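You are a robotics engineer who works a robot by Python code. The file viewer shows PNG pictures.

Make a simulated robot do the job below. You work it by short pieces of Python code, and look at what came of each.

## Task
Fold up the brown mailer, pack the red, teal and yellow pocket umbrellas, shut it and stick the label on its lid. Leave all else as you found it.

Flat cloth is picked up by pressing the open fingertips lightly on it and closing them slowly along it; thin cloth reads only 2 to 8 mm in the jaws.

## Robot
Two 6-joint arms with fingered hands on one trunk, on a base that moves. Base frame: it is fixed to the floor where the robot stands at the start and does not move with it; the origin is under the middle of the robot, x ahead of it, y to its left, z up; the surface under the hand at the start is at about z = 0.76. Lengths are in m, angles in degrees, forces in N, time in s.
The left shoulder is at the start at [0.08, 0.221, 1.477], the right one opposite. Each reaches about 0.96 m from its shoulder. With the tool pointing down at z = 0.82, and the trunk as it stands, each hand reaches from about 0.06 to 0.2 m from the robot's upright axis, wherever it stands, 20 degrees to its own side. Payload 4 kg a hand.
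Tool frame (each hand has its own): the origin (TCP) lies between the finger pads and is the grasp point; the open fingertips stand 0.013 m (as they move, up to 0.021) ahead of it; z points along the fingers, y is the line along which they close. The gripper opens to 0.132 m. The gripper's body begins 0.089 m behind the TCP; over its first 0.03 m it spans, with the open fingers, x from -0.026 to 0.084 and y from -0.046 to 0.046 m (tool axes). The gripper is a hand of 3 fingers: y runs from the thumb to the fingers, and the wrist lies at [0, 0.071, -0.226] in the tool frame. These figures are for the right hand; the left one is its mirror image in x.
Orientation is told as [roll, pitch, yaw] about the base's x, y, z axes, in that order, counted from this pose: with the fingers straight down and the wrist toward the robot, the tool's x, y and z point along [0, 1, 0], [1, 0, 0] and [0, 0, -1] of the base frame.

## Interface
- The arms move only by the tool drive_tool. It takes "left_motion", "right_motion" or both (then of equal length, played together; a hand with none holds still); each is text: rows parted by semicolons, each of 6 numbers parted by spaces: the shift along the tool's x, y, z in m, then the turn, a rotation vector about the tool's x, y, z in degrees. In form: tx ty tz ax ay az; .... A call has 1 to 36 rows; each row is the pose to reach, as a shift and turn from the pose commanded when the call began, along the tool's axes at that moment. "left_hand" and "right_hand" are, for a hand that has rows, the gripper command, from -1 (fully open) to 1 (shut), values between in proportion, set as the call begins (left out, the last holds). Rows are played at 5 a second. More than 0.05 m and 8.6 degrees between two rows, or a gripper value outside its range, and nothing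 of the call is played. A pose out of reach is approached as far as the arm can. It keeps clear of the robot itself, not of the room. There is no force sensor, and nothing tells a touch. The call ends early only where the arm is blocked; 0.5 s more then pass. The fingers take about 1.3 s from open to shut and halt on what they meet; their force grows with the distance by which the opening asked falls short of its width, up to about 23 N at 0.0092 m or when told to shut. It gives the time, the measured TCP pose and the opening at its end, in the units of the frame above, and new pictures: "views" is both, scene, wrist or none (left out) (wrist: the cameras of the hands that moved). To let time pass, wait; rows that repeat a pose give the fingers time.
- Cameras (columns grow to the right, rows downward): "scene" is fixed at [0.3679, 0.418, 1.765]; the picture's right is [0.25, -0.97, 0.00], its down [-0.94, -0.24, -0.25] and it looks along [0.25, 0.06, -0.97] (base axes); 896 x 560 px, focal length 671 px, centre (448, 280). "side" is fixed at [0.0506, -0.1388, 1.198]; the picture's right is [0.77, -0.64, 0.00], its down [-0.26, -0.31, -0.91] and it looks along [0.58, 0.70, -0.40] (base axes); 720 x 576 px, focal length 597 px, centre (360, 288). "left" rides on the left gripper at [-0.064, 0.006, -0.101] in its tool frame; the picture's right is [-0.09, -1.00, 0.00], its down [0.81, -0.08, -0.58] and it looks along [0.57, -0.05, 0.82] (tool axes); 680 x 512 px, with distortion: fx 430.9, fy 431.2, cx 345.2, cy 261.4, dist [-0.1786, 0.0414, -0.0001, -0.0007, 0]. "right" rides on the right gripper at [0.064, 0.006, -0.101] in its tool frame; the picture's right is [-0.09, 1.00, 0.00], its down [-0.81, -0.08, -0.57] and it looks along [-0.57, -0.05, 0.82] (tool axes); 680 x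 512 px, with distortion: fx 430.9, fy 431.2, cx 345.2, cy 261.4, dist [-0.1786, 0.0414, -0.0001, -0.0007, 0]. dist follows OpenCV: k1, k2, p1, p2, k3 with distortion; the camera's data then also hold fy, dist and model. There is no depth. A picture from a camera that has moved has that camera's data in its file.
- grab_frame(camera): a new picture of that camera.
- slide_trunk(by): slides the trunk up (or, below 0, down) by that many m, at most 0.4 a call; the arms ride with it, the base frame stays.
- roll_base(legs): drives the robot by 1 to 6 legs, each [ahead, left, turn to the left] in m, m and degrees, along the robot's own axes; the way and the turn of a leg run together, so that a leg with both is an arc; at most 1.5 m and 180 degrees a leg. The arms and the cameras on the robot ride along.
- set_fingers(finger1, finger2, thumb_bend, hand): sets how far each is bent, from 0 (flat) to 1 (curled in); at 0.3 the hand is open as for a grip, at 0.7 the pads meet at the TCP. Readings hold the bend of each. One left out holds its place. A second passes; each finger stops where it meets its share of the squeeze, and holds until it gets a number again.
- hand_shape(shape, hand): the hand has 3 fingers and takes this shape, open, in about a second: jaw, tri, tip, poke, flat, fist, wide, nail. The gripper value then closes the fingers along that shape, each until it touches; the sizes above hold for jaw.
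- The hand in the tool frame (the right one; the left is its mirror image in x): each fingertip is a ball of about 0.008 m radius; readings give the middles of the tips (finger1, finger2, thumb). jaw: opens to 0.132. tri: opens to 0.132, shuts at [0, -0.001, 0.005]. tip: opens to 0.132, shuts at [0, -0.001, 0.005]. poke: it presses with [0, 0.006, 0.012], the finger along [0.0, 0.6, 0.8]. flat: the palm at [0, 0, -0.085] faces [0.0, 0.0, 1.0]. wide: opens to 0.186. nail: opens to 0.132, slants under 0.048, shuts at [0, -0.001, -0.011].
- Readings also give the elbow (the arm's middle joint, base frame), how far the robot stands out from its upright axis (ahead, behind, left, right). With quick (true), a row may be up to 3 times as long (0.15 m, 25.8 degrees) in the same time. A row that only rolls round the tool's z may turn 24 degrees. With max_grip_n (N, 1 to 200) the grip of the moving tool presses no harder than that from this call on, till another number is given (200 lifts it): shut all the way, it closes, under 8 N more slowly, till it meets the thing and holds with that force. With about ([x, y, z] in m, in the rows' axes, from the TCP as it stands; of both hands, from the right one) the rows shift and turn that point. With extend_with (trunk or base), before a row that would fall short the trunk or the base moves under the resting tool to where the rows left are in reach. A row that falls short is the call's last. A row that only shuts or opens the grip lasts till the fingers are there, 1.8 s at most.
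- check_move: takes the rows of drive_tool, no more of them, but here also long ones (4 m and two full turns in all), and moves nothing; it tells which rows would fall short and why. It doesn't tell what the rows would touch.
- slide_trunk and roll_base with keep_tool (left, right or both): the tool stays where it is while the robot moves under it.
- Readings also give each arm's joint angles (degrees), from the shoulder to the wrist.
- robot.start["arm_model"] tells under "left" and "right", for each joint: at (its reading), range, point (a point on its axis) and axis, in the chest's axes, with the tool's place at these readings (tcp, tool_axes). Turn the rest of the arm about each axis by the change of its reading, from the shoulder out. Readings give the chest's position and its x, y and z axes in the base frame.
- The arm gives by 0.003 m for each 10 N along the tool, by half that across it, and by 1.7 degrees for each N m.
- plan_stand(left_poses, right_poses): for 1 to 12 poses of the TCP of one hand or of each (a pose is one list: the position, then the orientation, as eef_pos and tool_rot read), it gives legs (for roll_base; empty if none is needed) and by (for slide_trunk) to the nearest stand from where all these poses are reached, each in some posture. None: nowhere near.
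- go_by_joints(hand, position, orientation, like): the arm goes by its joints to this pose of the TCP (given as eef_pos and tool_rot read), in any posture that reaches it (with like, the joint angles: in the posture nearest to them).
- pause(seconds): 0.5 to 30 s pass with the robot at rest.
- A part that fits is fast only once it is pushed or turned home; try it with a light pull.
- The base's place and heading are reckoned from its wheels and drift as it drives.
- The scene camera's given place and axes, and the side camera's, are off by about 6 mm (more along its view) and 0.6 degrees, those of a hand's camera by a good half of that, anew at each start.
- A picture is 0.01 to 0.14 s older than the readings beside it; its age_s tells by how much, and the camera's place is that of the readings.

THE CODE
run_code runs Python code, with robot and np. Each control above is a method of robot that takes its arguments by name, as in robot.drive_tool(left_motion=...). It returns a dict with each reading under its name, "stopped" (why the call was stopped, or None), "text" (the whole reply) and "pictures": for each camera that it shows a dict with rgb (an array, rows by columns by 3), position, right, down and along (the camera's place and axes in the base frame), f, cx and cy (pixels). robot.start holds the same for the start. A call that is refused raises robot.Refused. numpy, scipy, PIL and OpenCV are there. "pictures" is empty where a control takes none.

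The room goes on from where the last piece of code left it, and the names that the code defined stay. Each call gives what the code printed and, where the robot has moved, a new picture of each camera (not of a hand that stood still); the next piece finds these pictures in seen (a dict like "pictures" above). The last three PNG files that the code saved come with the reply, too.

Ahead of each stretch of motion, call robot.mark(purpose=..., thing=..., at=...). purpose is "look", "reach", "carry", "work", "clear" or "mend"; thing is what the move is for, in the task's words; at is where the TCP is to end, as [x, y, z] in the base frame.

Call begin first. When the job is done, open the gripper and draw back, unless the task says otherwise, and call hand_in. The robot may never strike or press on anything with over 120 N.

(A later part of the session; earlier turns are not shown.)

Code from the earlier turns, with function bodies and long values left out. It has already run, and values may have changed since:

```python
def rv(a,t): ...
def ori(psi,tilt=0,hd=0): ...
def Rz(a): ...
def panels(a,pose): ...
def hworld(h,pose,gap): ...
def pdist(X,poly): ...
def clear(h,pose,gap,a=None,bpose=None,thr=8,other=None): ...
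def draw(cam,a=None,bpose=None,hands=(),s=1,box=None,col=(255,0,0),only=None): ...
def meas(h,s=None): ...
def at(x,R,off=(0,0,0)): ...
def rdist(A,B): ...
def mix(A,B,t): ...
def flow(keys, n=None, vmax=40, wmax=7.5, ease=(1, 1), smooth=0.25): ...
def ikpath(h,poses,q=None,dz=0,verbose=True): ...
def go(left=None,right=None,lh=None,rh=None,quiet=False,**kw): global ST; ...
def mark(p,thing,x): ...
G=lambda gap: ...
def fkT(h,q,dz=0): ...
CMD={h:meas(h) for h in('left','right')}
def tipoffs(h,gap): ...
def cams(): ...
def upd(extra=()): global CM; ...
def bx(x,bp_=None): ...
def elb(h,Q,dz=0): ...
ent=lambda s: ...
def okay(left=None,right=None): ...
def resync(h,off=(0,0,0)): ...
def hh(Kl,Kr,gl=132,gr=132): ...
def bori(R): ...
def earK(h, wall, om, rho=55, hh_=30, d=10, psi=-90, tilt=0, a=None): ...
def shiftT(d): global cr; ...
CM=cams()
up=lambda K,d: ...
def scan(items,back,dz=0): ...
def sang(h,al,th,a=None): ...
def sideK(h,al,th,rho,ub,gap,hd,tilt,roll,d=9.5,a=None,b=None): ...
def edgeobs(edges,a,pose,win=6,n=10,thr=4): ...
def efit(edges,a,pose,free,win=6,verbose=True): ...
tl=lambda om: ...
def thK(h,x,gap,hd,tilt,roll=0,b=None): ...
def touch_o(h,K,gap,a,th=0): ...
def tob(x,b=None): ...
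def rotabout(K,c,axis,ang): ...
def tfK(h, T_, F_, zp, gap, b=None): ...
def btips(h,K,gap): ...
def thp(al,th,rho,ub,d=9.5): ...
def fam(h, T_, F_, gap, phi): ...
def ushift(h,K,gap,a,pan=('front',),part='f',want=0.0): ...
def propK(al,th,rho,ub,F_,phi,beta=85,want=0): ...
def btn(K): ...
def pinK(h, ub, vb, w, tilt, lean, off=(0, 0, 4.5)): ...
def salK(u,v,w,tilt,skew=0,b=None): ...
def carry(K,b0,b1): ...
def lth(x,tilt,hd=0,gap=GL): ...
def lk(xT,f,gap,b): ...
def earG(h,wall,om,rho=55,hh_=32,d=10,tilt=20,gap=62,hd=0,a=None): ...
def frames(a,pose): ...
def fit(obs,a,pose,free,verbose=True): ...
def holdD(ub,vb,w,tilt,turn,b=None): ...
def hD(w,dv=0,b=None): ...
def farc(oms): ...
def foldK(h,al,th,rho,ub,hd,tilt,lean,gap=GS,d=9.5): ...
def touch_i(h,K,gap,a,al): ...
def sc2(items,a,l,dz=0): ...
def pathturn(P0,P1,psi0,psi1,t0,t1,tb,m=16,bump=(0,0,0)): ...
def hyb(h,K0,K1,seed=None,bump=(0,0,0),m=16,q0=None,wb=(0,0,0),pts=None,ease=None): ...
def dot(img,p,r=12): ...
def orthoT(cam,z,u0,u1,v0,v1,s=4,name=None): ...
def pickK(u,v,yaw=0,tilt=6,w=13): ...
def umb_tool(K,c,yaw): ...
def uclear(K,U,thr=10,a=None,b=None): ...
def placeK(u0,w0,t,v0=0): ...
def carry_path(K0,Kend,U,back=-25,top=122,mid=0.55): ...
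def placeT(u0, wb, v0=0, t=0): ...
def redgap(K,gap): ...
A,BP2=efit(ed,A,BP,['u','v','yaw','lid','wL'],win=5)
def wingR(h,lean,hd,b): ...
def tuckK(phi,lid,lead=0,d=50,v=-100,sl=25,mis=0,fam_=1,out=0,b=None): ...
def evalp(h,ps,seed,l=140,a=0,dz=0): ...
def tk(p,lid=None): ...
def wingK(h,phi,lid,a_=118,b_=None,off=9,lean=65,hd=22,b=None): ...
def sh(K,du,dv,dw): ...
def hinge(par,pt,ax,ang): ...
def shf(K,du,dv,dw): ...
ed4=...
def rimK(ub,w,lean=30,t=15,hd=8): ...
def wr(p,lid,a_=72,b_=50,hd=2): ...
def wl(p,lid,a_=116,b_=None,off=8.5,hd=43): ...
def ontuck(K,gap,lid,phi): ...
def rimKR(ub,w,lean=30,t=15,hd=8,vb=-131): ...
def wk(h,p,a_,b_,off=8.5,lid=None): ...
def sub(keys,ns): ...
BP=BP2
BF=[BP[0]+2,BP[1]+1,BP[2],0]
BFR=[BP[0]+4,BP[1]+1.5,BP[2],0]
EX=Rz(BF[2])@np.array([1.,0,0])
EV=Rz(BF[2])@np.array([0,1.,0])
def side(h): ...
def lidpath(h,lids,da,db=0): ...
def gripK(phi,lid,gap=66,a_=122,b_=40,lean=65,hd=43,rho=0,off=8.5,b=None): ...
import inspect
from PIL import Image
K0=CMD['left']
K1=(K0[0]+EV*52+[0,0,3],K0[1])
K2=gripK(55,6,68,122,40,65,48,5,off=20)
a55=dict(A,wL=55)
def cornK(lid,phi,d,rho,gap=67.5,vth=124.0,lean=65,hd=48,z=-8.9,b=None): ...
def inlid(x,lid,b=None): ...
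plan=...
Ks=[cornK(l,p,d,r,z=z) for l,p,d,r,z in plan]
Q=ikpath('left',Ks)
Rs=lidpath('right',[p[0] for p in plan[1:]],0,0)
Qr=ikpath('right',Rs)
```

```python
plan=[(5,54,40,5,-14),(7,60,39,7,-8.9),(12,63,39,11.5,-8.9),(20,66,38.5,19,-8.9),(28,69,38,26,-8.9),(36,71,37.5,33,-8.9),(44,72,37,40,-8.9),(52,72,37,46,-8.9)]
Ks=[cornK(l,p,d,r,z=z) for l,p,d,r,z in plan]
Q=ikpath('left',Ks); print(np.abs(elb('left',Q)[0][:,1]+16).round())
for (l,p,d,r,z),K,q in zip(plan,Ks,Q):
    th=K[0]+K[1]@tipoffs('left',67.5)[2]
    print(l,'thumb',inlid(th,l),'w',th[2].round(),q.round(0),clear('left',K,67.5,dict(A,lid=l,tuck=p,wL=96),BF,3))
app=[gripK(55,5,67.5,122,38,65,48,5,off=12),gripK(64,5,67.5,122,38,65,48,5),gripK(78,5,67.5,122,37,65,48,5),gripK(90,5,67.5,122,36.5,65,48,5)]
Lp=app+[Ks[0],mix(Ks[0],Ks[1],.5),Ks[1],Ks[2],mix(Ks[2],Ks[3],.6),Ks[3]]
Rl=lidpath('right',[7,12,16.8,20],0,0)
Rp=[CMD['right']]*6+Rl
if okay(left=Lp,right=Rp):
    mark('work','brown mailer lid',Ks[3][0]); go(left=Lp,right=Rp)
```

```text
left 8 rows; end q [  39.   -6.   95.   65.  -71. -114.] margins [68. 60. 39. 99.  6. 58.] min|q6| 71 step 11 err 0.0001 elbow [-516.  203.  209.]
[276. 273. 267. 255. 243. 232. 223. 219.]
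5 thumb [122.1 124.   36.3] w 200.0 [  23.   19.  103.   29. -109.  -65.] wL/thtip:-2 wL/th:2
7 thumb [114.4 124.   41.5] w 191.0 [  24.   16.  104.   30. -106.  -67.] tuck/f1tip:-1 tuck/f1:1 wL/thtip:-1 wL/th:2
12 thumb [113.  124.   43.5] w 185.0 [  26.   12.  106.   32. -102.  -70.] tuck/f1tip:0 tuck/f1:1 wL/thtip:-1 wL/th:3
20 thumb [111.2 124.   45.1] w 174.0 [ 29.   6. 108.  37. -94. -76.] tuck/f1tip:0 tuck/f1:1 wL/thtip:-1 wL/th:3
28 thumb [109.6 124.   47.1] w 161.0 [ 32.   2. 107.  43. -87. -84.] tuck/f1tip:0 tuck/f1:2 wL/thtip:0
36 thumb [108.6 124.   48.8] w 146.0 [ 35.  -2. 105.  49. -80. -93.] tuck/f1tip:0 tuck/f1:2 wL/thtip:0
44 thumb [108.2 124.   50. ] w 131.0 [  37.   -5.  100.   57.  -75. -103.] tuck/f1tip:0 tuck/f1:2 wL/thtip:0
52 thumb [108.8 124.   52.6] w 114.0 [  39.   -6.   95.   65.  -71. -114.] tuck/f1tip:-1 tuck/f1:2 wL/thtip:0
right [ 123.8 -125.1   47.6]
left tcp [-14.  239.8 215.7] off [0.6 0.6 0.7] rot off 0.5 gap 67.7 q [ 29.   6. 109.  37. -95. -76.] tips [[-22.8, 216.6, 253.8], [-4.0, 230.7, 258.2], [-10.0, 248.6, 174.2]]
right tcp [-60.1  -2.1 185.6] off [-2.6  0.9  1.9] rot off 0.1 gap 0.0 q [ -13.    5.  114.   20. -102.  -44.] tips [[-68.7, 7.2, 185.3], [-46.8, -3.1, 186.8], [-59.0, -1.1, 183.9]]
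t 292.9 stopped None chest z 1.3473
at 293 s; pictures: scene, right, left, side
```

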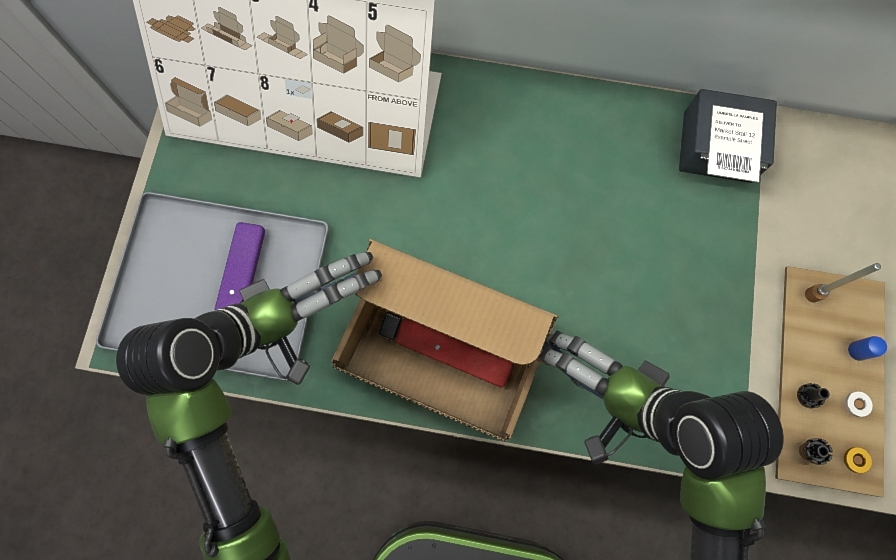

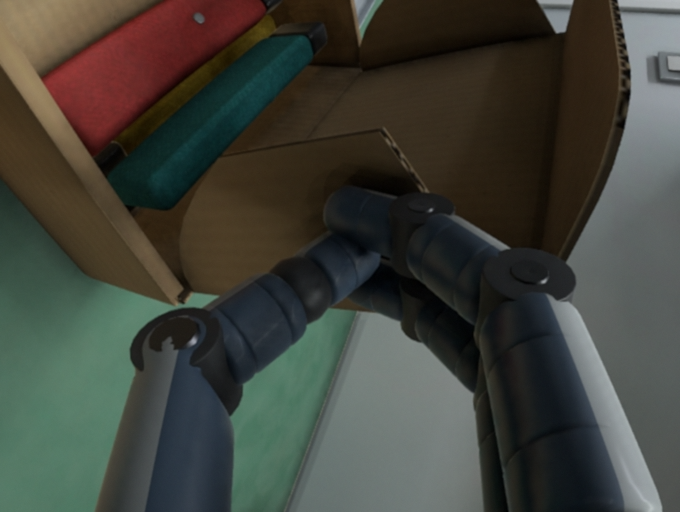

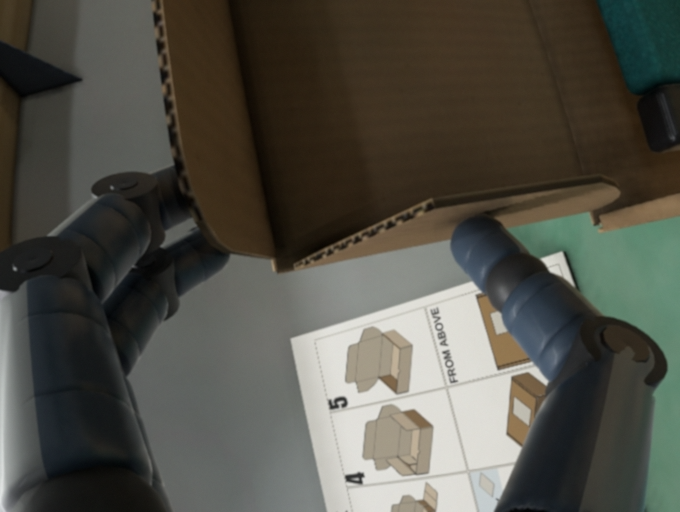

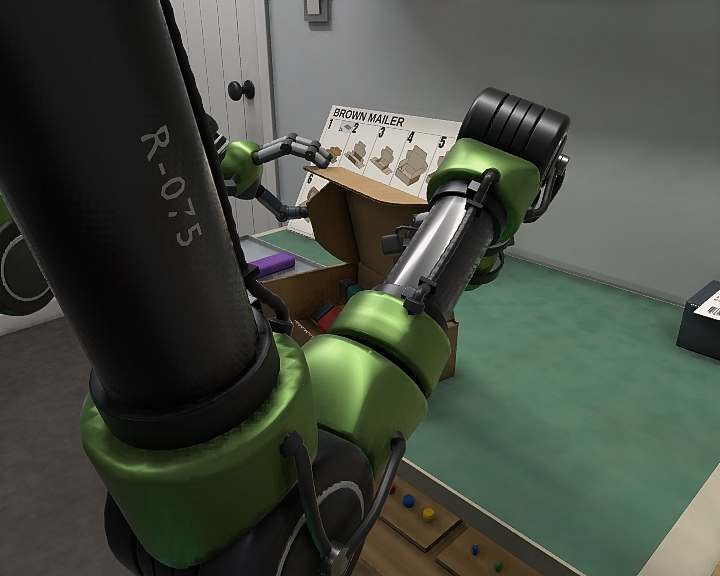

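```python
upd()
A2=dict(A,lid=19,tuck=68,wL=96,wR=95)
r=efit(ed4[:6],A2,BP,['lid','tuck','u','v','yaw'],win=4) if False else None
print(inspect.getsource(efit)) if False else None
Image.fromarray(draw(CM['scene'],A2,BP,s=3,box=(300,200,620,450))).save('/tmp/a.png')
Image.fromarray(draw(CM['left'],A2,BF,hands=[('left',meas('left'),67.4)],s=1.3,only=['lid','tuck','wL'])).save('/tmp/b.png')
Image.fromarray(draw(CM['right'],A2,BFR,s=1.3,only=['lid','tuck','wL','wR'])).save('/tmp/c.png')
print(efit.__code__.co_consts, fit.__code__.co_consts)
```

```text
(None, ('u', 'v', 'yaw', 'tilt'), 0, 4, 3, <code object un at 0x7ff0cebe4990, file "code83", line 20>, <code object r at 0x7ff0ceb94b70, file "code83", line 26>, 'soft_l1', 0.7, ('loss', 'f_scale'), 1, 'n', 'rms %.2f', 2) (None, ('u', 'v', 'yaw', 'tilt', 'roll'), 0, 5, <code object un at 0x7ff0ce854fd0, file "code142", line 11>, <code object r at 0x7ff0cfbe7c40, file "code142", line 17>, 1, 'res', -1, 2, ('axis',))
at 293 s; pictures: a.png, b.png, c.png
```

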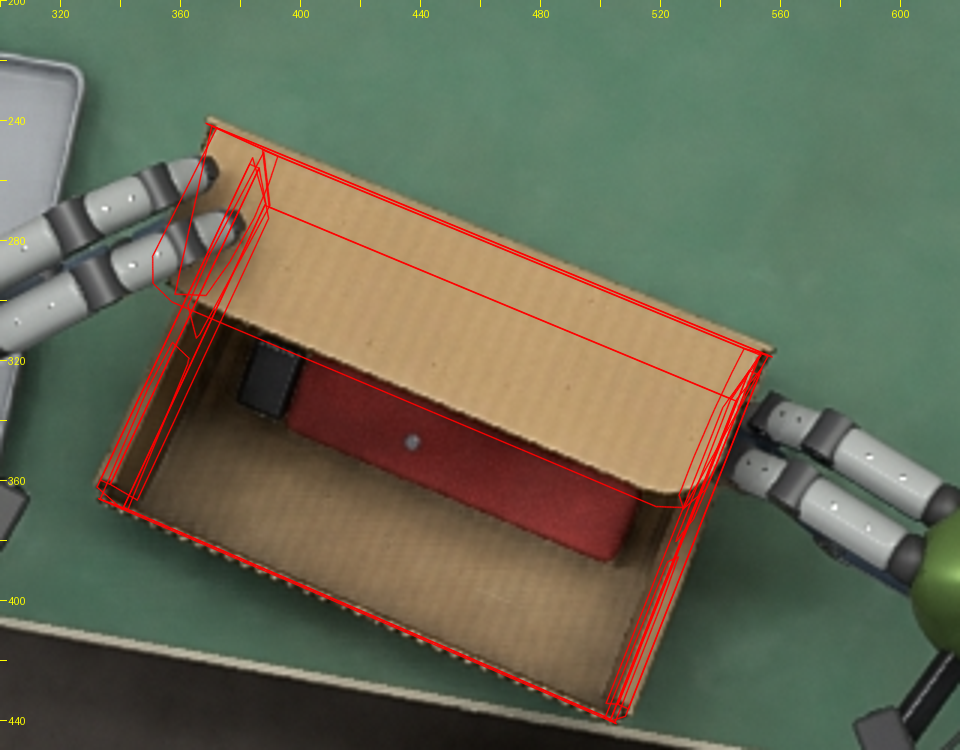

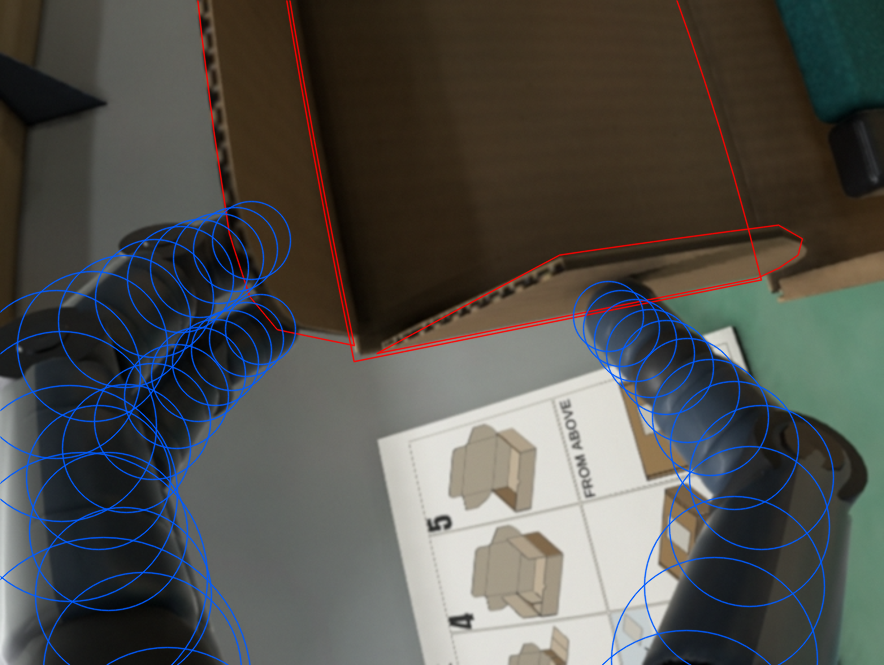

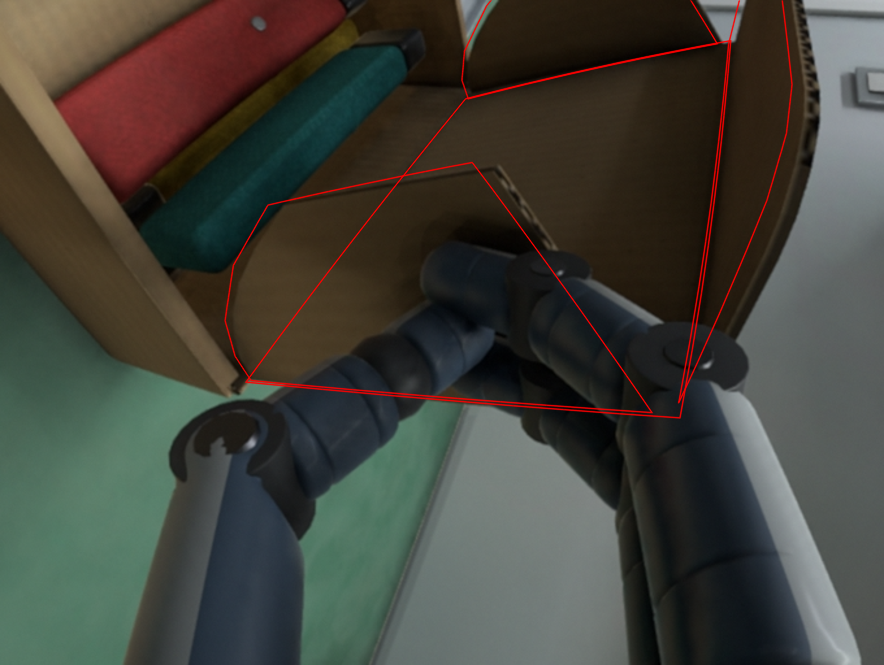

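```python
A['lid']=19
Lp=[mix(Ks[3],Ks[4],.45),mix(Ks[4],Ks[5],.15),mix(Ks[4],Ks[5],.9),mix(Ks[5],Ks[6],.7),mix(Ks[6],Ks[7],.5),Ks[7]]
Rp=lidpath('right',[22.5,28,34,40.5,47,51],4,-2)
print([clear('right',K,0,dict(A,lid=l,tuck=72),BFR,5) for K,l in zip(Rp,[22.5,28,34,40.5,47,51])][-2:])
if okay(left=Lp,right=Rp):
    mark('work','brown mailer lid',Ks[7][0]); go(left=Lp,right=Rp)
```

```text
right [ 122.5 -124.5   48.6]
['wR/f1tip:-3 wR/f1:-2 wR/f2tip:1 wR/f2:2', 'wR/f1tip:-3 wR/f1:-2 wR/f2tip:1 wR/f2:2']
left tcp [-74.8 253.2 149.9] off [-0.4 -0.   0.8] rot off 0.5 gap 67.7 q [  39.   -6.   96.   64.  -71. -113.] tips [[-99.5, 234.9, 181.1], [-84.8, 248.9, 193.2], [-52.7, 257.7, 113.7]]
right tcp [-100.6    7.8  127.7] off [-3.3  1.4  2.3] rot off 0.2 gap 0.0 q [-16.  -3. 112.  18. -92. -45.] tips [[-109.2, 17.1, 127.4], [-87.3, 6.7, 128.9], [-99.5, 8.7, 126.0]]
t 296.8 stopped None chest z 1.3471
at 297 s; pictures: scene, right, left, side
```

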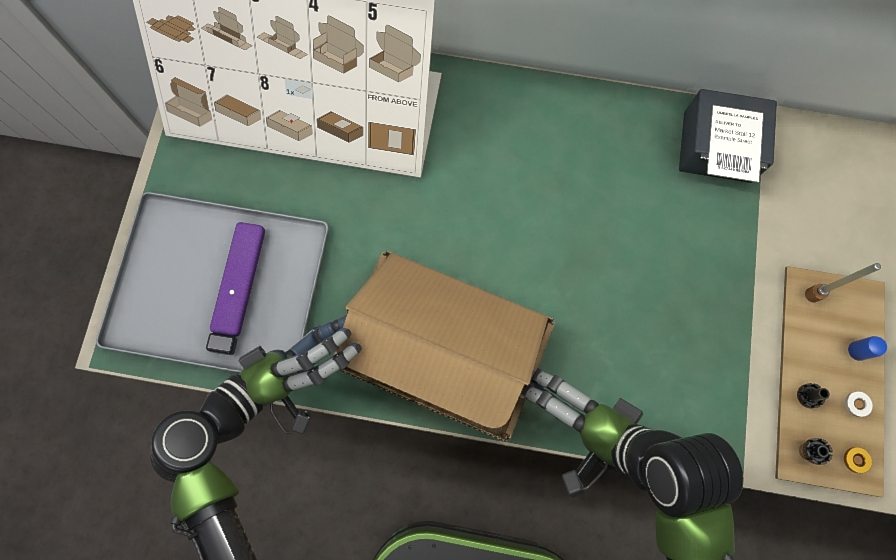

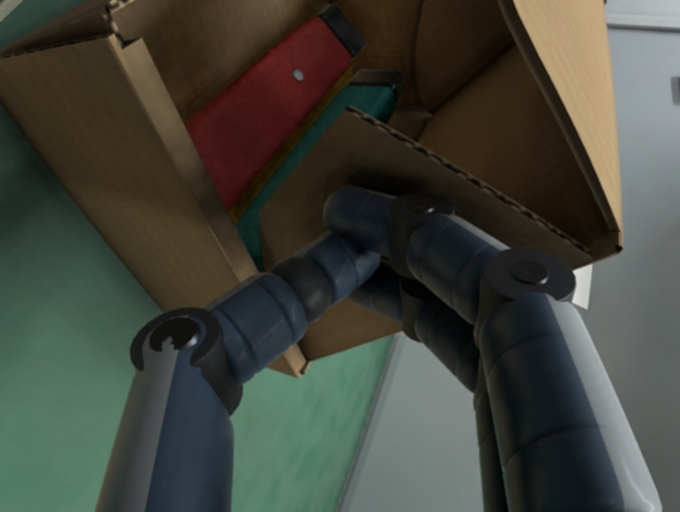

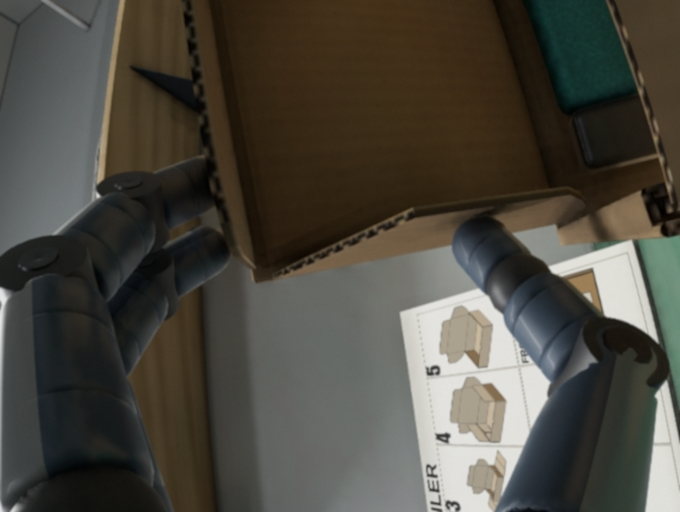

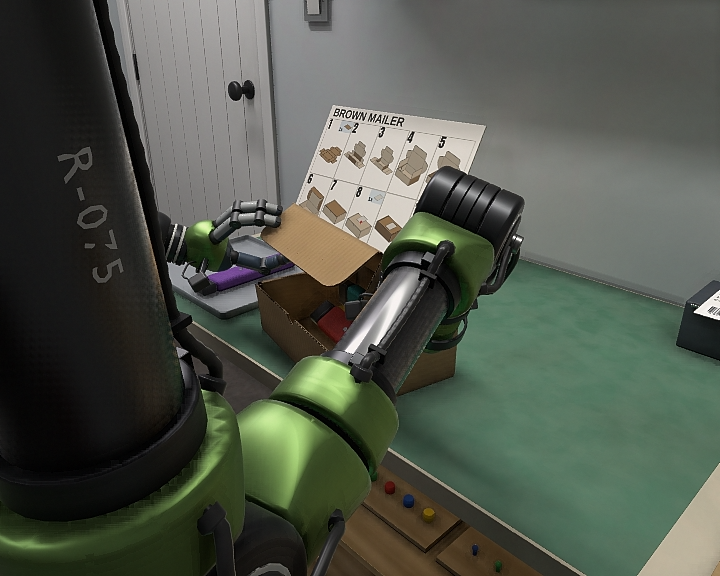

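```python
upd()
A2=dict(A,lid=49,tuck=78,wL=96,wR=95)
Image.fromarray(draw(CM['scene'],A2,BP,s=3,box=(300,220,620,460),only=['lid','tuck','front','back'])).save('/tmp/a.png')
Image.fromarray(draw(CM['left'],A2,BF,hands=[('left',meas('left'),67.4)],s=1.3,only=['lid','tuck','wL','front'])).save('/tmp/b.png')
Image.fromarray(draw(CM['side'],A2,BP,s=4,box=(230,180,470,410),only=['lid','tuck','front'])).save('/tmp/c.png')
```

```text
at 297 s; pictures: a.png, b.png, c.png
```

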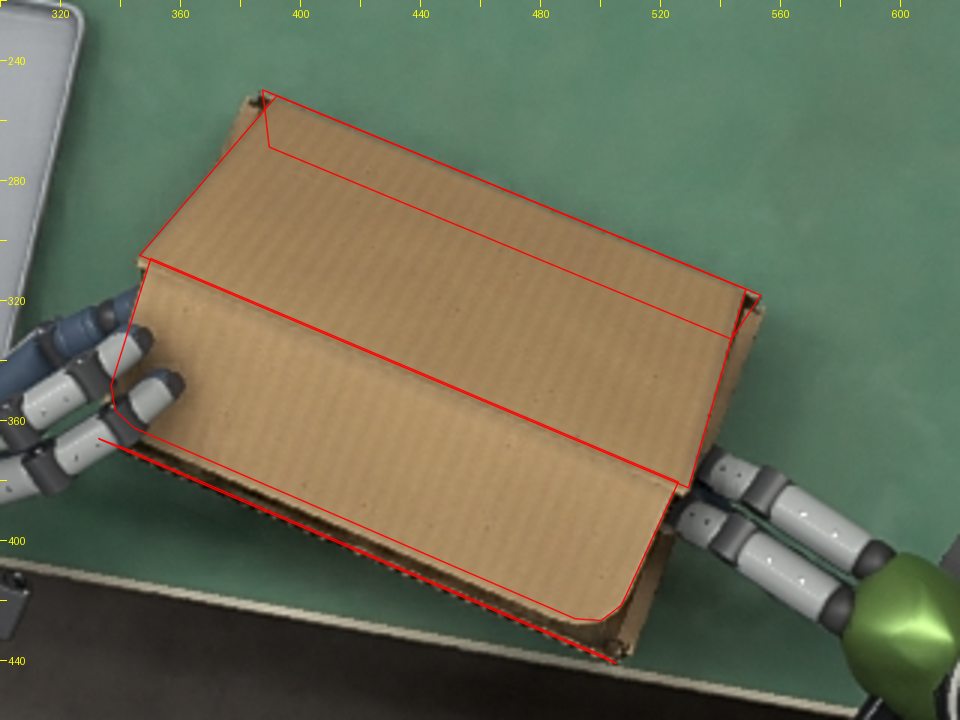

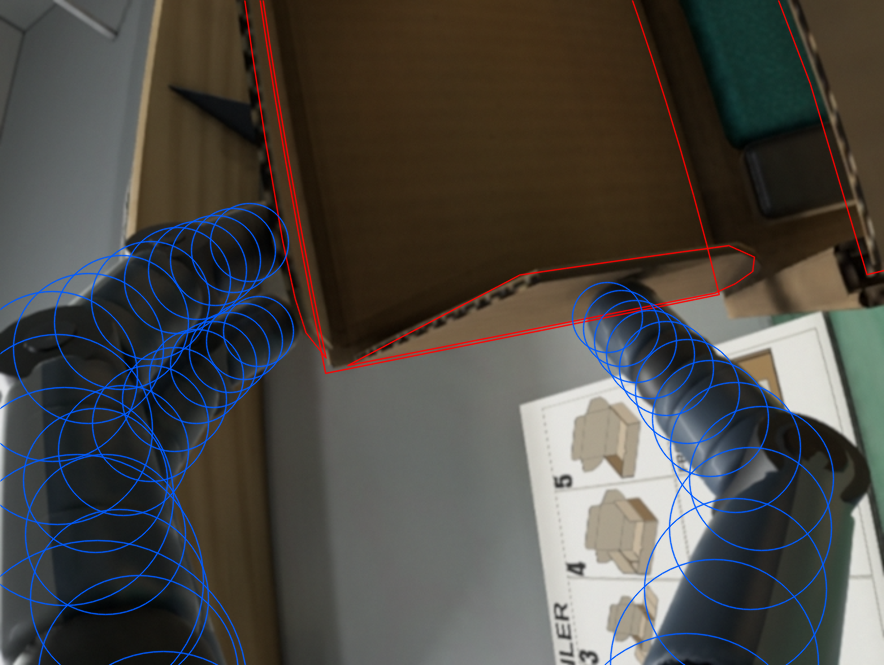

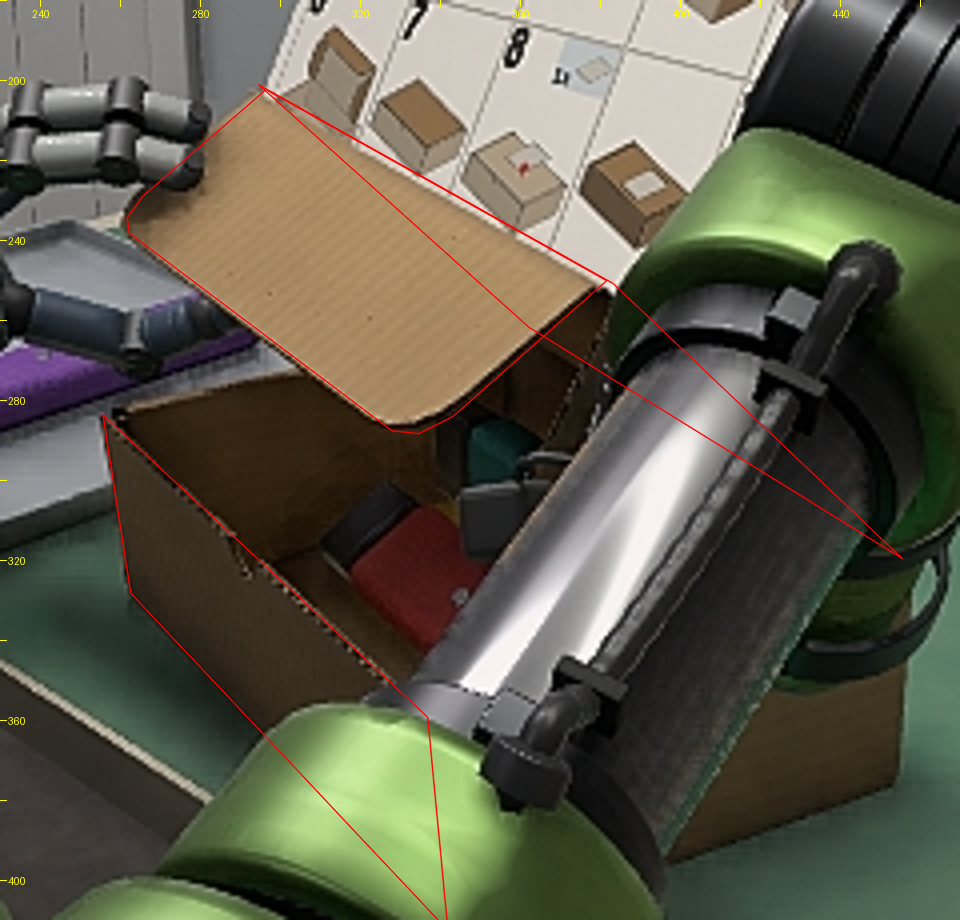

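```python
A.update(lid=50.5,tuck=74,wL=96,wR=95)
def backK(v=-85,w=52,lean=72,hd=-8,off=0,b=None):
    b=b or BFR; R=wingR('right',lean,hd,b)
    K=at(bx([100,v,w],b),R,(11.8,3.9,5.1))
    n,c,r=hworld('right',K,0); pl=panels(A,b)['back']; 
    for _ in range(4):
        n,c,r=hworld('right',K,0); d=(pdist(c,pl)-r-0.9).min(); K=(K[0]-Rz(b[2])@[d,0,0],R)
    return K[0]+Rz(b[2])@[off,0,0],R
for lean in (60,66,72):
  for hd in (-15,-8):
    K=backK(lean=lean,hd=hd); n,c,r=hworld('right',K,0); Q=ikpath('right',flow([CMD['right'],K],n=6),verbose=False)
    print(lean,hd,tob(K[0],BFR).round(),Q[-1].round(),np.abs(elb('right',Q)[0][:,1]+16).round().min(),'minw',(c[:,2]-r).min().round(),clear('right',K,0,A,BFR,12))
def tuckR(p,lam,b=None,hd=0):
    b=b or BF; return Rz(b[2]+hd)@rv([0,-1,0],np.radians(p))@rv([-1,0,0],np.radians(lam))@ori(0,0,0)
print(tuckR(30,25,[0,0,0]).round(2))
def thK(lid,phi,d,p,lam=30,v=-78,gap=45,off=0,b=None):
    b=b or BF; Rt,tt=frames(dict(A,lid=lid,tuck=phi),b)['tuck']
    return at(Rt@[328+d,v,-8.9-off]+tt,tuckR(p,lam,b),tipoffs('left',gap)[2])
for lam in (25,35,45):
  for p in (30,15,0,-10):
    K=thK(70,100,35,p,lam); Q=ikpath('left',flow([CMD['left'],K],n=14),verbose=False)
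    print(lam,p,Q[-1].round(),np.abs(elb('left',Q)[0][:,1]+16).round()[-1],[inlid(K[0]+K[1]@o,70).tolist() for o in tipoffs('left',45)[:2]])
```

```text
60 -15 [115. -88.  51.] [-11.  34.  51.  20. -82. -84.] 182.0 minw 23.0 back/f1:0 back/f1tip:1 lid/f1:0
60 -8 [115. -90.  51.] [-11.  29.  58.  19. -83. -76.] 185.0 minw 23.0 back/f1:0 back/f1tip:2 lid/f1:0
66 -15 [114. -88.  51.] [ -9.  34.  47.  26. -79. -88.] 189.0 minw 17.0 back/f1:0 back/f1tip:1 lid/f1:0
66 -8 [114. -90.  51.] [-10.  29.  56.  26. -79. -80.] 192.0 minw 17.0 back/f1:0 back/f1tip:2 lid/f1:0
72 -15 [113. -88.  50.] [ -8.  35.  42.  33. -76. -93.] 194.0 minw 11.0 back/f1:0 back/f1tip:0 lid/f1:0 wR/f1:11
72 -8 [114. -89.  50.] [ -8.  29.  52.  32. -76. -84.] 197.0 minw 11.0 back/f1:0 back/f1tip:2 lid/f1:0 wR/f1:10
[[ 0.21  0.87  0.45]
 [ 0.91  0.   -0.42]
 [-0.37  0.5  -0.78]]
25 30 [  -4.    4.  116.   23. -132.   -9.] 213.0 [[135.5, -89.2, -17.0], [127.2, -67.4, -11.2]]
25 15 [  -5.   12.  104.   26. -143.   -2.] 206.0 [[122.9, -89.2, -7.0], [116.3, -67.4, 0.8]]
25 0 [  -6.   19.   90.   30. -150.    5.] 199.0 [[113.2, -89.2, 6.0], [108.9, -67.4, 15.2]]
25 -10 [  -6.   24.   79.   33. -154.   10.] 195.0 [[108.8, -89.2, 15.8], [106.2, -67.4, 25.6]]
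35 30 [   1.    5.  111.   31. -133.  -16.] 218.0 [[137.0, -88.2, -18.1], [125.7, -68.6, -10.2]]
35 15 [  -0.   13.  100.   34. -142.   -7.] 215.0 [[124.1, -88.2, -8.4], [115.2, -68.6, 2.1]]
35 0 [  -2.   20.   87.   38. -149.    2.] 210.0 [[114.0, -88.2, 4.3], [108.2, -68.6, 16.7]]
35 -10 [  -2.   24.   76.   41. -152.    8.] 207.0 [[109.3, -88.2, 14.0], [105.8, -68.6, 27.3]]
45 30 [   5.    7.  104.   37. -134.  -23.] 224.0 [[138.4, -87.0, -19.0], [124.5, -70.0, -9.3]]
45 15 [   3.   14.   94.   40. -142.  -13.] 222.0 [[125.1, -87.0, -9.7], [114.2, -70.0, 3.3]]
45 0 [   2.   20.   82.   45. -148.   -2.] 220.0 [[114.7, -87.0, 2.7], [107.6, -70.0, 18.1]]
45 -10 [   1.   24.   72.   48. -151.    4.] 218.0 [[109.8, -87.0, 12.4], [105.4, -70.0, 28.7]]
at 297 s; pictures: none, as the robot has not moved
```

```python
def solveP(lid,phi,d,lam,hd,gap,v=-78,zf=-8.9):
    ps=np.arange(-30,80,0.5); z=[]
    for p in ps:
        Rt,tt=frames(dict(A,lid=lid,tuck=phi),BF)['tuck']; K=at(Rt@[328+d,v,-8.9]+tt,tuckR(p,lam,BF,hd),tipoffs('left',gap)[2])
        R_,t_=frames(dict(A,lid=lid),BF)['lid']; z.append(max(((K[0]+K[1]@o-t_)@R_)[2] for o in tipoffs('left',gap)[:2]))
    i=np.argmin(np.abs(np.array(z)-zf)); p=ps[i]
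    return at(Rt@[328+d,v,-8.9]+tt,tuckR(p,lam,BF,hd),tipoffs('left',gap)[2]),p
for gap in (45,):
 for lam in (45,55,65):
  for hd in (0,20,35,50):
    o=[]
    for (lid,phi) in ((52,74),(70,100)):
        K,p=solveP(lid,phi,38,lam,hd,gap); Q=ikpath('left',flow([CMD['left'],K],n=12),verbose=False)
        print(lam,hd,lid,'p',p,Q[-1].round(),np.abs(elb('left',Q)[0][:,1]+16).round()[-1],inlid(K[0]+K[1]@tipoffs('left',gap)[1],lid),clear('left',K,gap,dict(A,lid=lid,tuck=phi),BF,-1))
```

```text
45 0 52 p 9.0 [   2.   20.   95.   53. -151.    4.] 221.0 [138.5 -70.   -8.9] 
45 0 70 p 33.5 [   5.    5.  106.   36. -131.  -26.] 223.0 [126.8 -70.   -8.9] 
45 20 52 p 15.0 [   6.   10.  110.   57. -138.   18.] 227.0 [148.  -49.3  -9. ] tuck/thtip:-1
45 20 70 p 37.5 [   6.   -5.  118.   38. -118.  -11.] 218.0 [135.7 -51.9  -9. ] tuck/thtip:-1
45 35 52 p 24.5 [   6.   -0.  124.   50. -125.   21.] 221.0 [162.9 -37.2  -8.9] tuck/thtip:-1
45 35 70 p 43.0 [   3.  -14.  126.   34. -102.   -1.] 216.0 [147.8 -42.1  -8.9] tuck/thtip:-1
45 50 52 p 40.0 [  -3.  -13.  136.   32. -105.   24.] 221.0 [185.4 -32.3  -8.9] tuck/thtip:-1
45 50 70 p 50.5 [ -8. -23. 131.  22. -83.  15.] 235.0 [163.  -37.5  -8.9] tuck/thtip:-1
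55 0 52 p 10.0 [   5.   20.   90.   58. -149.   -2.] 229.0 [138.3 -71.7  -9. ] 
55 0 70 p 34.5 [   8.    7.   99.   41. -132.  -34.] 229.0 [126.6 -71.7  -8.9] 
55 20 52 p 15.5 [  10.    9.  106.   63. -136.   10.] 233.0 [146.9 -50.8  -9.1] 
55 20 70 p 38.0 [  11.   -4.  112.   45. -119.  -20.] 221.0 [134.5 -53.3  -9. ] 
55 35 52 p 24.5 [  11.   -1.  120.   57. -123.   12.] 223.0 [161.1 -38.2  -9. ] tuck/thtip:-1
55 35 70 p 43.0 [   9.  -13.  121.   42. -104.  -12.] 211.0 [145.9 -43.   -8.8] tuck/thtip:-1
55 50 52 p 39.0 [   5.  -14.  133.   42. -103.   12.] 215.0 [182.5 -32.3  -9. ] tuck/thtip:-1
55 50 70 p 50.5 [  1. -23. 128.  33. -83.  -1.] 218.0 [161.  -37.9  -9. ] tuck/thtip:-1
65 0 52 p 10.5 [   7.   21.   83.   63. -148.   -8.] 235.0 [137.9 -73.6  -8.8] lid/box:-8 tuck/box:-8
65 0 70 p 35.0 [  10.   11.   90.   45. -133.  -42.] 234.0 [126.2 -73.6  -8.8] lid/box:-14 tuck/box:-13
65 20 52 p 15.5 [  12.    9.  100.   68. -135.    2.] 237.0 [145.7 -52.5  -9. ] 
65 20 70 p 38.0 [  13.   -1.  104.   50. -121.  -29.] 225.0 [133.2 -54.9  -8.8] 
65 35 52 p 24.0 [  14.   -1.  114.   63. -122.    3.] 225.0 [159.1 -39.5  -9. ] 
65 35 70 p 43.0 [  14.  -11.  114.   49. -107.  -23.] 211.0 [144.2 -44.2  -8.9] tuck/thtip:-1
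65 50 52 p 37.5 [  11.  -14.  128.   52. -104.    1.] 209.0 [179.4 -32.5  -9. ] tuck/thtip:-1
65 50 70 p 50.0 [  9. -22. 123.  44. -87. -16.] 204.0 [158.6 -38.3  -8.9] tuck/thtip:-1
at 297 s; pictures: none, as the robot has not moved
```

```python
seed=np.array([3,-15,128,38,-100,5.])
for gap in (55,68):
 for lam in (40,50,60):
  for hd in (40,50,58):
    s=''
    for (lid,phi) in ((52,74),(70,100),(76,100)):
        K,p=solveP(lid,phi,38,lam,hd,gap); Q=ikpath('left',[K,K],q=seed,verbose=False)
        s+=' | p%.0f %s e%d f2%s %s'%(p,Q[-1].round().astype(int),np.abs(elb('left',Q)[0][:,1]+16)[-1],inlid(K[0]+K[1]@tipoffs('left',gap)[1],lid)[:2].round().astype(int),clear('left',K,gap,dict(A,lid=lid,tuck=phi),BF,-1.6))
    print(gap,lam,hd,s)
```

```text
55 40 40  | p18 [   5    3  122   52 -127   35] e221 f2[157 -26]  | p34 [   1  -10  125   35 -109   15] e218 f2[141 -30]  | p36 [   0  -13  124   32 -103   12] e219 f2[138 -31] 
55 40 50  | p26 [   1   -5  131   41 -116   37] e218 f2[173 -20]  | p38 [ -4 -16 129  28 -98  24] e224 f2[153 -25]  | p40 [ -5 -18 128  26 -93  22] e227 f2[149 -26] 
55 40 58  | p35 [  -7  -10  137   28 -107   40] e222 f2[188 -20]  | p42 [-11 -19 132  20 -90  34] e236 f2[163 -24]  | p43 [-12 -21 130  19 -86  33] e239 f2[159 -24] 
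55 50 40  | p18 [   9    0  120   58 -124   25] e224 f2[155 -27]  | p34 [   7  -11  122   42 -107    4] e214 f2[139 -31]  | p37 [   6  -14  121   40 -103    0] e213 f2[137 -32] 
55 50 50  | p26 [   6   -7  129   48 -113   26] e217 f2[171 -21]  | p38 [  3 -17 127  37 -96  11] e215 f2[151 -26]  | p40 [  2 -20 125  35 -91   8] e216 f2[148 -27] 
55 50 58  | p34 [   0  -14  135   37 -101   28] e218 f2[185 -20]  | p42 [ -3 -22 130  30 -85  19] e226 f2[161 -24]  | p43 [ -4 -23 128  29 -82  17] e227 f2[156 -24] 
55 60 40  | p17 [  13   -1  115   64 -122   16] e225 f2[153 -28]  | p34 [  12  -11  117   50 -108   -7] e212 f2[138 -32]  | p38 [  12  -13  116   47 -104  -12] e209 f2[136 -33] 
55 60 50  | p26 [  12   -9  125   56 -110   15] e214 f2[168 -22]  | p38 [  9 -18 123  46 -96  -3] e207 f2[149 -26]  | p40 [  9 -19 121  44 -92  -6] e206 f2[146 -28] 
55 60 58  | p34 [  7 -16 132  47 -99  16] e211 f2[182 -20]  | p42 [  4 -23 126  40 -85   3] e211 f2[159 -24]  | p44 [  4 -24 124  40 -81   0] e212 f2[155 -25] 
68 40 40  | p8 [   7    7  115   60 -130   41] e226 f2[142 -17]  | p24 [   4   -5  120   41 -117   21] e218 f2[127 -20]  | p28 [   3   -8  120   38 -112   16] e217 f2[125 -21] 
68 40 50  | p16 [   5    0  125   51 -122   43] e221 f2[159  -8]  | p28 [   1  -10  126   37 -107   27] e218 f2[141 -12]  | p30 [   0  -13  125   34 -103   24] e219 f2[138 -13] 
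68 40 58  | p23 [   1   -5  132   41 -114   45] e218 f2[175  -5]  | p32 [ -3 -14 129  31 -99  34] e222 f2[152  -8]  | p33 [ -4 -16 128  29 -95  32] e224 f2[149  -9] 
68 50 40  | p8 [  11    4  113   65 -127   32] e229 f2[141 -18]  | p24 [   9   -6  117   48 -114   10] e217 f2[126 -20]  | p28 [   9   -9  117   45 -110    5] e215 f2[124 -22] 
68 50 50  | p16 [  10   -3  123   58 -118   33] e221 f2[157  -9]  | p28 [   7  -13  123   44 -104   15] e213 f2[139 -13]  | p31 [   6  -15  122   42 -100   12] e212 f2[136 -14] 
68 50 58  | p23 [   6   -9  131   48 -108   34] e216 f2[173  -5]  | p32 [  3 -17 127  39 -95  21] e215 f2[151  -9]  | p34 [  2 -19 126  38 -91  18] e216 f2[147 -10] 
68 60 40  | p8 [  14    3  110   71 -124   23] e230 f2[139 -19]  | p24 [  14   -6  112   55 -114    0] e217 f2[124 -22]  | p28 [  13   -8  111   52 -110   -6] e214 f2[122 -23] 
68 60 50  | p16 [  14   -5  120   64 -115   22] e219 f2[155 -10]  | p28 [  12  -13  119   52 -103    3] e208 f2[137 -14]  | p32 [  12  -15  118   50 -100   -1] e206 f2[135 -15] 
68 60 58  | p22 [  12  -11  127   56 -105   22] e211 f2[170  -5]  | p32 [  9 -19 124  48 -93   7] e206 f2[149 -10]  | p34 [  9 -20 122  46 -90   4] e205 f2[145 -11]
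at 297 s; pictures: none, as the robot has not moved
```

```python
GP=62
def thK(lid,phi,d=38,p=33,lam=50,hd=48,v=-75,gap=GP,off=0,b=None):
    b=b or BF; Rt,tt=frames(dict(A,lid=lid,tuck=phi),b)['tuck']
    return at(Rt@[328+d,v,-8.9-off]+tt,tuckR(p,lam,b,hd),tipoffs('left',gap)[2])
def chk(h,ps,gaps,alist,b,thr=10,show=True):
    Q=ikpath(h,ps,verbose=False); E=np.abs(elb(h,Q)[0][:,1]+16)
    for i,(K,q,e) in enumerate(zip(ps,Q,E)):
        g=gaps[i] if hasattr(gaps,'__len__') else gaps
        n,c,r=hworld(h,K,g)
        print(i,tob(K[0],b).round().astype(int),q.round().astype(int),'e%d'%e,'mw%d'%(c[:,2]-r).min(),' || '.join(clear(h,K,g,a,b,thr) for a in alist))
    return Q
Kpre=thK(48,54,38,p=35,off=20)
K0=CMD['left']; K1=(K0[0]+EV*22+[0,0,12]-EX*4,K0[1]); K2=(K0[0]+EV*40+[0,0,36]-EX*30,mix(K0,Kpre,.1)[1])
K3=(bx([-128,85,205]),mix(K0,Kpre,.5)[1]); K4=(bx([-122,0,215]),mix(K0,Kpre,.86)[1])
print(tob(K0[0]).round(),tob(Kpre[0]).round(),rdist(K0[1],Kpre[1]))
Lp=flow([K0,K1,K2,K3,K4,Kpre],vmax=40,wmax=8,smooth=.15)
aa=[dict(A,lid=50,tuck=54,wL=88,wR=88),dict(A,lid=42,tuck=54,wL=88,wR=88)]
Q=chk('left',Lp,66,aa,BF)
KB=backK(v=-85,w=54,lean=70,hd=-8,off=0)
R0_=CMD['right']; EVR=EV
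R1=(R0_[0]-EV*32+[0,0,0],R0_[1]); R2=(bx([60,-185,110],BFR),mix(R0_,KB,.5)[1]); R3=(bx([140,-160,70],BFR),mix(R0_,KB,.9)[1]); R4=(KB[0]+EX*22+[0,0,3]-EV*10,KB[1]); R5=(KB[0]+EX*6,KB[1])
Rp=flow([R0_,R1,R2,R3,R4,R5],n=len(Lp),smooth=.15)
Q=chk('right',Rp,0,aa[:1],BFR)
```

```text
[-45. 115. 149.] [-43. -50. 247.] 92.01545037033767
0 [-48 128 157] [  41   -4   95   65  -73 -113] e224 mw85 tuck/f1tip:-9 tuck/f1:-8 tuck/f2tip:3 tuck/f2:5 wL/thtip:6 wL/th:9 || tuck/f2tip:3 tuck/f2:3 tuck/f1:8 wL/thtip:6 wL/th:9
1 [-62 146 173] [  44   -4   99   62  -78 -107] e224 mw100  || tuck/f1tip:3 tuck/f1:7
2 [-79 148 187] [ 46  -6 105  58 -84 -97] e215 mw113  || 
3 [-91 134 191] [ 46 -10 111  54 -87 -88] e199 mw117  || 
4 [-102  120  195] [ 46 -13 117  51 -91 -79] e185 mw122  || 
5 [-113  105  199] [ 45 -16 122  48 -95 -70] e172 mw129  || 
6 [-124   91  203] [ 44 -18 127  46 -99 -62] e163 mw137  || 
7 [-127   73  206] [  42  -20  131   44 -103  -52] e158 mw144  || 
8 [-126   53  209] [  37  -21  134   42 -105  -41] e160 mw153  || 
9 [-124   34  211] [  32  -21  137   41 -108  -29] e166 mw161  || 
10 [-123   14  213] [  27  -21  139   41 -111  -17] e175 mw168  || 
11 [-110   -8  220] [  19  -18  140   42 -113   -2] e192 mw180  || 
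12 [-79 -27 233] [  12  -12  139   43 -114   11] e210 mw195  || tuck/thtip:7
13 [-56 -42 242] [   7   -7  137   44 -116   20] e217 mw206  || tuck/thtip:-3 tuck/th:-2
14 [-43 -50 247] [   5   -5  136   44 -116   25] e218 mw212  || tuck/thtip:3 tuck/th:4
0 [ -13 -140  125] [-14  -3 112  19 -92 -46] e218 mw92 wR/f1tip:0 wR/f1:1 wR/f2tip:6 wR/f2:8 wR/thtip:9
1 [ -11 -156  125] [-12  -3 112  19 -93 -48] e220 mw92 
2 [   3 -168  122] [ -8  -1 110  21 -94 -54] e219 mw89 
3 [  22 -174  118] [ -6   2 105  23 -94 -59] e219 mw84 
4 [  41 -180  114] [ -3   5 100  25 -94 -64] e220 mw79 
5 [  61 -183  109] [ -2   9  94  26 -94 -69] e222 mw73 
6 [  79 -179  101] [ -1  13  87  27 -93 -72] e222 mw65 
7 [  96 -174   92] [ -1  16  80  28 -91 -76] e223 mw56 
8 [ 114 -168   83] [ -1  21  73  28 -88 -79] e223 mw47 
9 [ 131 -162   74] [ -1  25  64  29 -86 -83] e223 mw38 
10 [ 139 -146   67] [ -2  28  57  29 -82 -85] e218 mw30 
11 [ 138 -126   62] [ -4  30  54  30 -80 -85] e211 mw24 
12 [ 135 -107   57] [ -6  32  50  30 -78 -85] e203 mw19 
13 [127 -95  54] [ -8  31  51  30 -77 -84] e197 mw16 
14 [120 -89  52] [ -8  30  52  30 -77 -83] e195 mw15 back/f1:6 back/f1tip:8 lid/f1:6
at 297 s; pictures: none, as the robot has not moved
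```

```python
Kpre=thK(48,54,38,p=43,off=16)
K1=(K0[0]+EV*22+[0,0,14],K0[1]); K2=(K0[0]+EV*36+[0,0,50]+EX*2,mix(K0,Kpre,.06)[1])
q2=ikpath('left',[K1,K2],verbose=False)[-1]; q5=ikpath('left',[Kpre,Kpre],q=seed,verbose=False)[-1]; print(q2.round(),q5.round())
mid=[]
for t in np.linspace(0,1,8)[1:-1]:
    K=fkT('left',q2+(q5-q2)*t,0); mid.append((K[0]+np.array([8,0,48])*np.sin(np.pi*t)**.8,K[1]))
Lp=flow([K0,K1,K2]+mid+[Kpre],vmax=40,wmax=8,smooth=.1)
Q=chk('left',Lp,66,aa,BF,12)
```

```text
[  42.   -2.  101.   61.  -78. -101.] [   2.   -9.  139.   37. -110.   19.]
0 [-45 128 158] [  40   -4   95   65  -73 -113] e225 mw86 tuck/f1tip:-9 tuck/f1:-7 tuck/f2tip:3 tuck/f2:5 wL/thtip:6 wL/th:9 || tuck/f2tip:2 tuck/f2:2 tuck/f1:6 tuck/f1tip:10 wL/thtip:6 wL/th:9
1 [-44 144 182] [  42   -3   98   62  -76 -107] e231 mw110  || tuck/f1tip:-1 tuck/f1:1
2 [-35 137 216] [ 40  -2 104  59 -81 -93] e232 mw142  || wL/thtip:12
3 [-21 114 244] [ 36  -2 109  57 -85 -80] e232 mw167 lid/th:-5 lid/thtip:10 tuck/th:0 tuck/thtip:11 wL/th:-4 wL/thtip:11 || lid/thtip:-6 lid/th:-2 tuck/thtip:-4 tuck/th:-2 wL/th:-6 wL/thtip:-4
4 [-11  91 263] [ 32  -2 114  54 -89 -68] e231 mw186 lid/th:-2 tuck/th:-7 wL/th:7 || lid/th:-6 lid/thtip:5 tuck/th:-10 tuck/thtip:5 wL/th:12
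5 [ -2  69 278] [ 28  -2 118  53 -93 -56] e230 mw202 lid/th:11 tuck/th:9 || lid/th:5 tuck/th:-7
6 [  3  47 288] [ 25  -1 121  51 -96 -44] e229 mw216  || tuck/th:6
7 [  5  26 292] [  21   -2  125   49 -100  -33] e227 mw224  || 
8 [  3   7 292] [  17   -2  128   47 -103  -22] e225 mw230  || 
9 [ -2 -11 287] [  14   -3  131   45 -106  -11] e222 mw232  || 
10 [-12 -27 278] [  10   -4  134   43 -108   -1] e220 mw231  || 
11 [-25 -40 266] [   6   -6  136   40 -110    8] e218 mw223  || 
12 [-38 -48 254] [   3   -8  138   38 -110   15] e217 mw214  || tuck/thtip:5 tuck/th:5
13 [-45 -53 247] [   2   -9  139   37 -110   19] e217 mw208  || tuck/thtip:-1 tuck/th:-1
at 297 s; pictures: none, as the robot has not moved
```

```python
def Rq(t): return fkT('left',q2+(q5-q2)*t,0)[1]
Kpre=thK(48,54,38,p=43,off=22)
keys=[K0,K1,(bx([-55,160,215]),Rq(.06)),(bx([-62,150,262]),Rq(.2)),(bx([-62,100,292]),Rq(.4)),(bx([-56,30,292]),Rq(.66)),(bx([-50,-30,276]),Rq(.9)),Kpre]
Lp=flow(keys,vmax=42,wmax=8,smooth=.1)
Q=chk('left',Lp,66,aa,BF,14)
Rp=flow([R0_,R1,R2,R3,R4,R5],n=len(Lp),smooth=.15)
print(okay(left=Lp,right=Rp), min(hh(a,b,66,0)[0] for a,b in zip(Lp,Rp)))
```

```text
0 [-45 129 159] [  41   -4   95   65  -73 -113] e225 mw87 tuck/f1tip:-8 tuck/f1:-7 tuck/f2tip:4 tuck/f2:6 wL/thtip:7 wL/th:10 || tuck/f2tip:2 tuck/f2:2 tuck/f1:6 tuck/f1tip:10 wL/thtip:6 wL/th:9
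1 [-49 145 183] [  43   -3   98   63  -78 -106] e232 mw110  || tuck/f1tip:1 tuck/f1:4
2 [-55 158 219] [ 44  -1 103  60 -86 -94] e238 mw143  || 
3 [-60 153 249] [ 44  -1 109  59 -93 -83] e240 mw172  || 
4 [-62 137 270] [ 43  -1 114  58 -99 -71] e238 mw193  || 
5 [-62 115 283] [  41   -2  120   57 -103  -60] e232 mw208  || tuck/th:12
6 [-61  91 292] [  38   -4  125   56 -107  -49] e226 mw220  || 
7 [-59  67 292] [  34   -5  129   54 -109  -39] e220 mw225  || 
8 [-57  42 292] [  29   -6  133   52 -111  -27] e217 mw231  || 
9 [-55  18 289] [  23   -7  136   49 -112  -16] e215 mw234  || 
10 [-52  -5 283] [  17   -8  138   46 -113   -4] e214 mw235  || 
11 [-50 -28 276] [  10   -8  140   42 -113    8] e216 mw233  || 
12 [-48 -44 262] [   5   -8  140   39 -112   15] e217 mw222  || tuck/thtip:13 tuck/th:13
13 [-46 -53 253] [   2   -8  139   37 -111   20] e217 mw214  || tuck/thtip:5 tuck/th:5
True 188
at 299 s; pictures: scene, side
```

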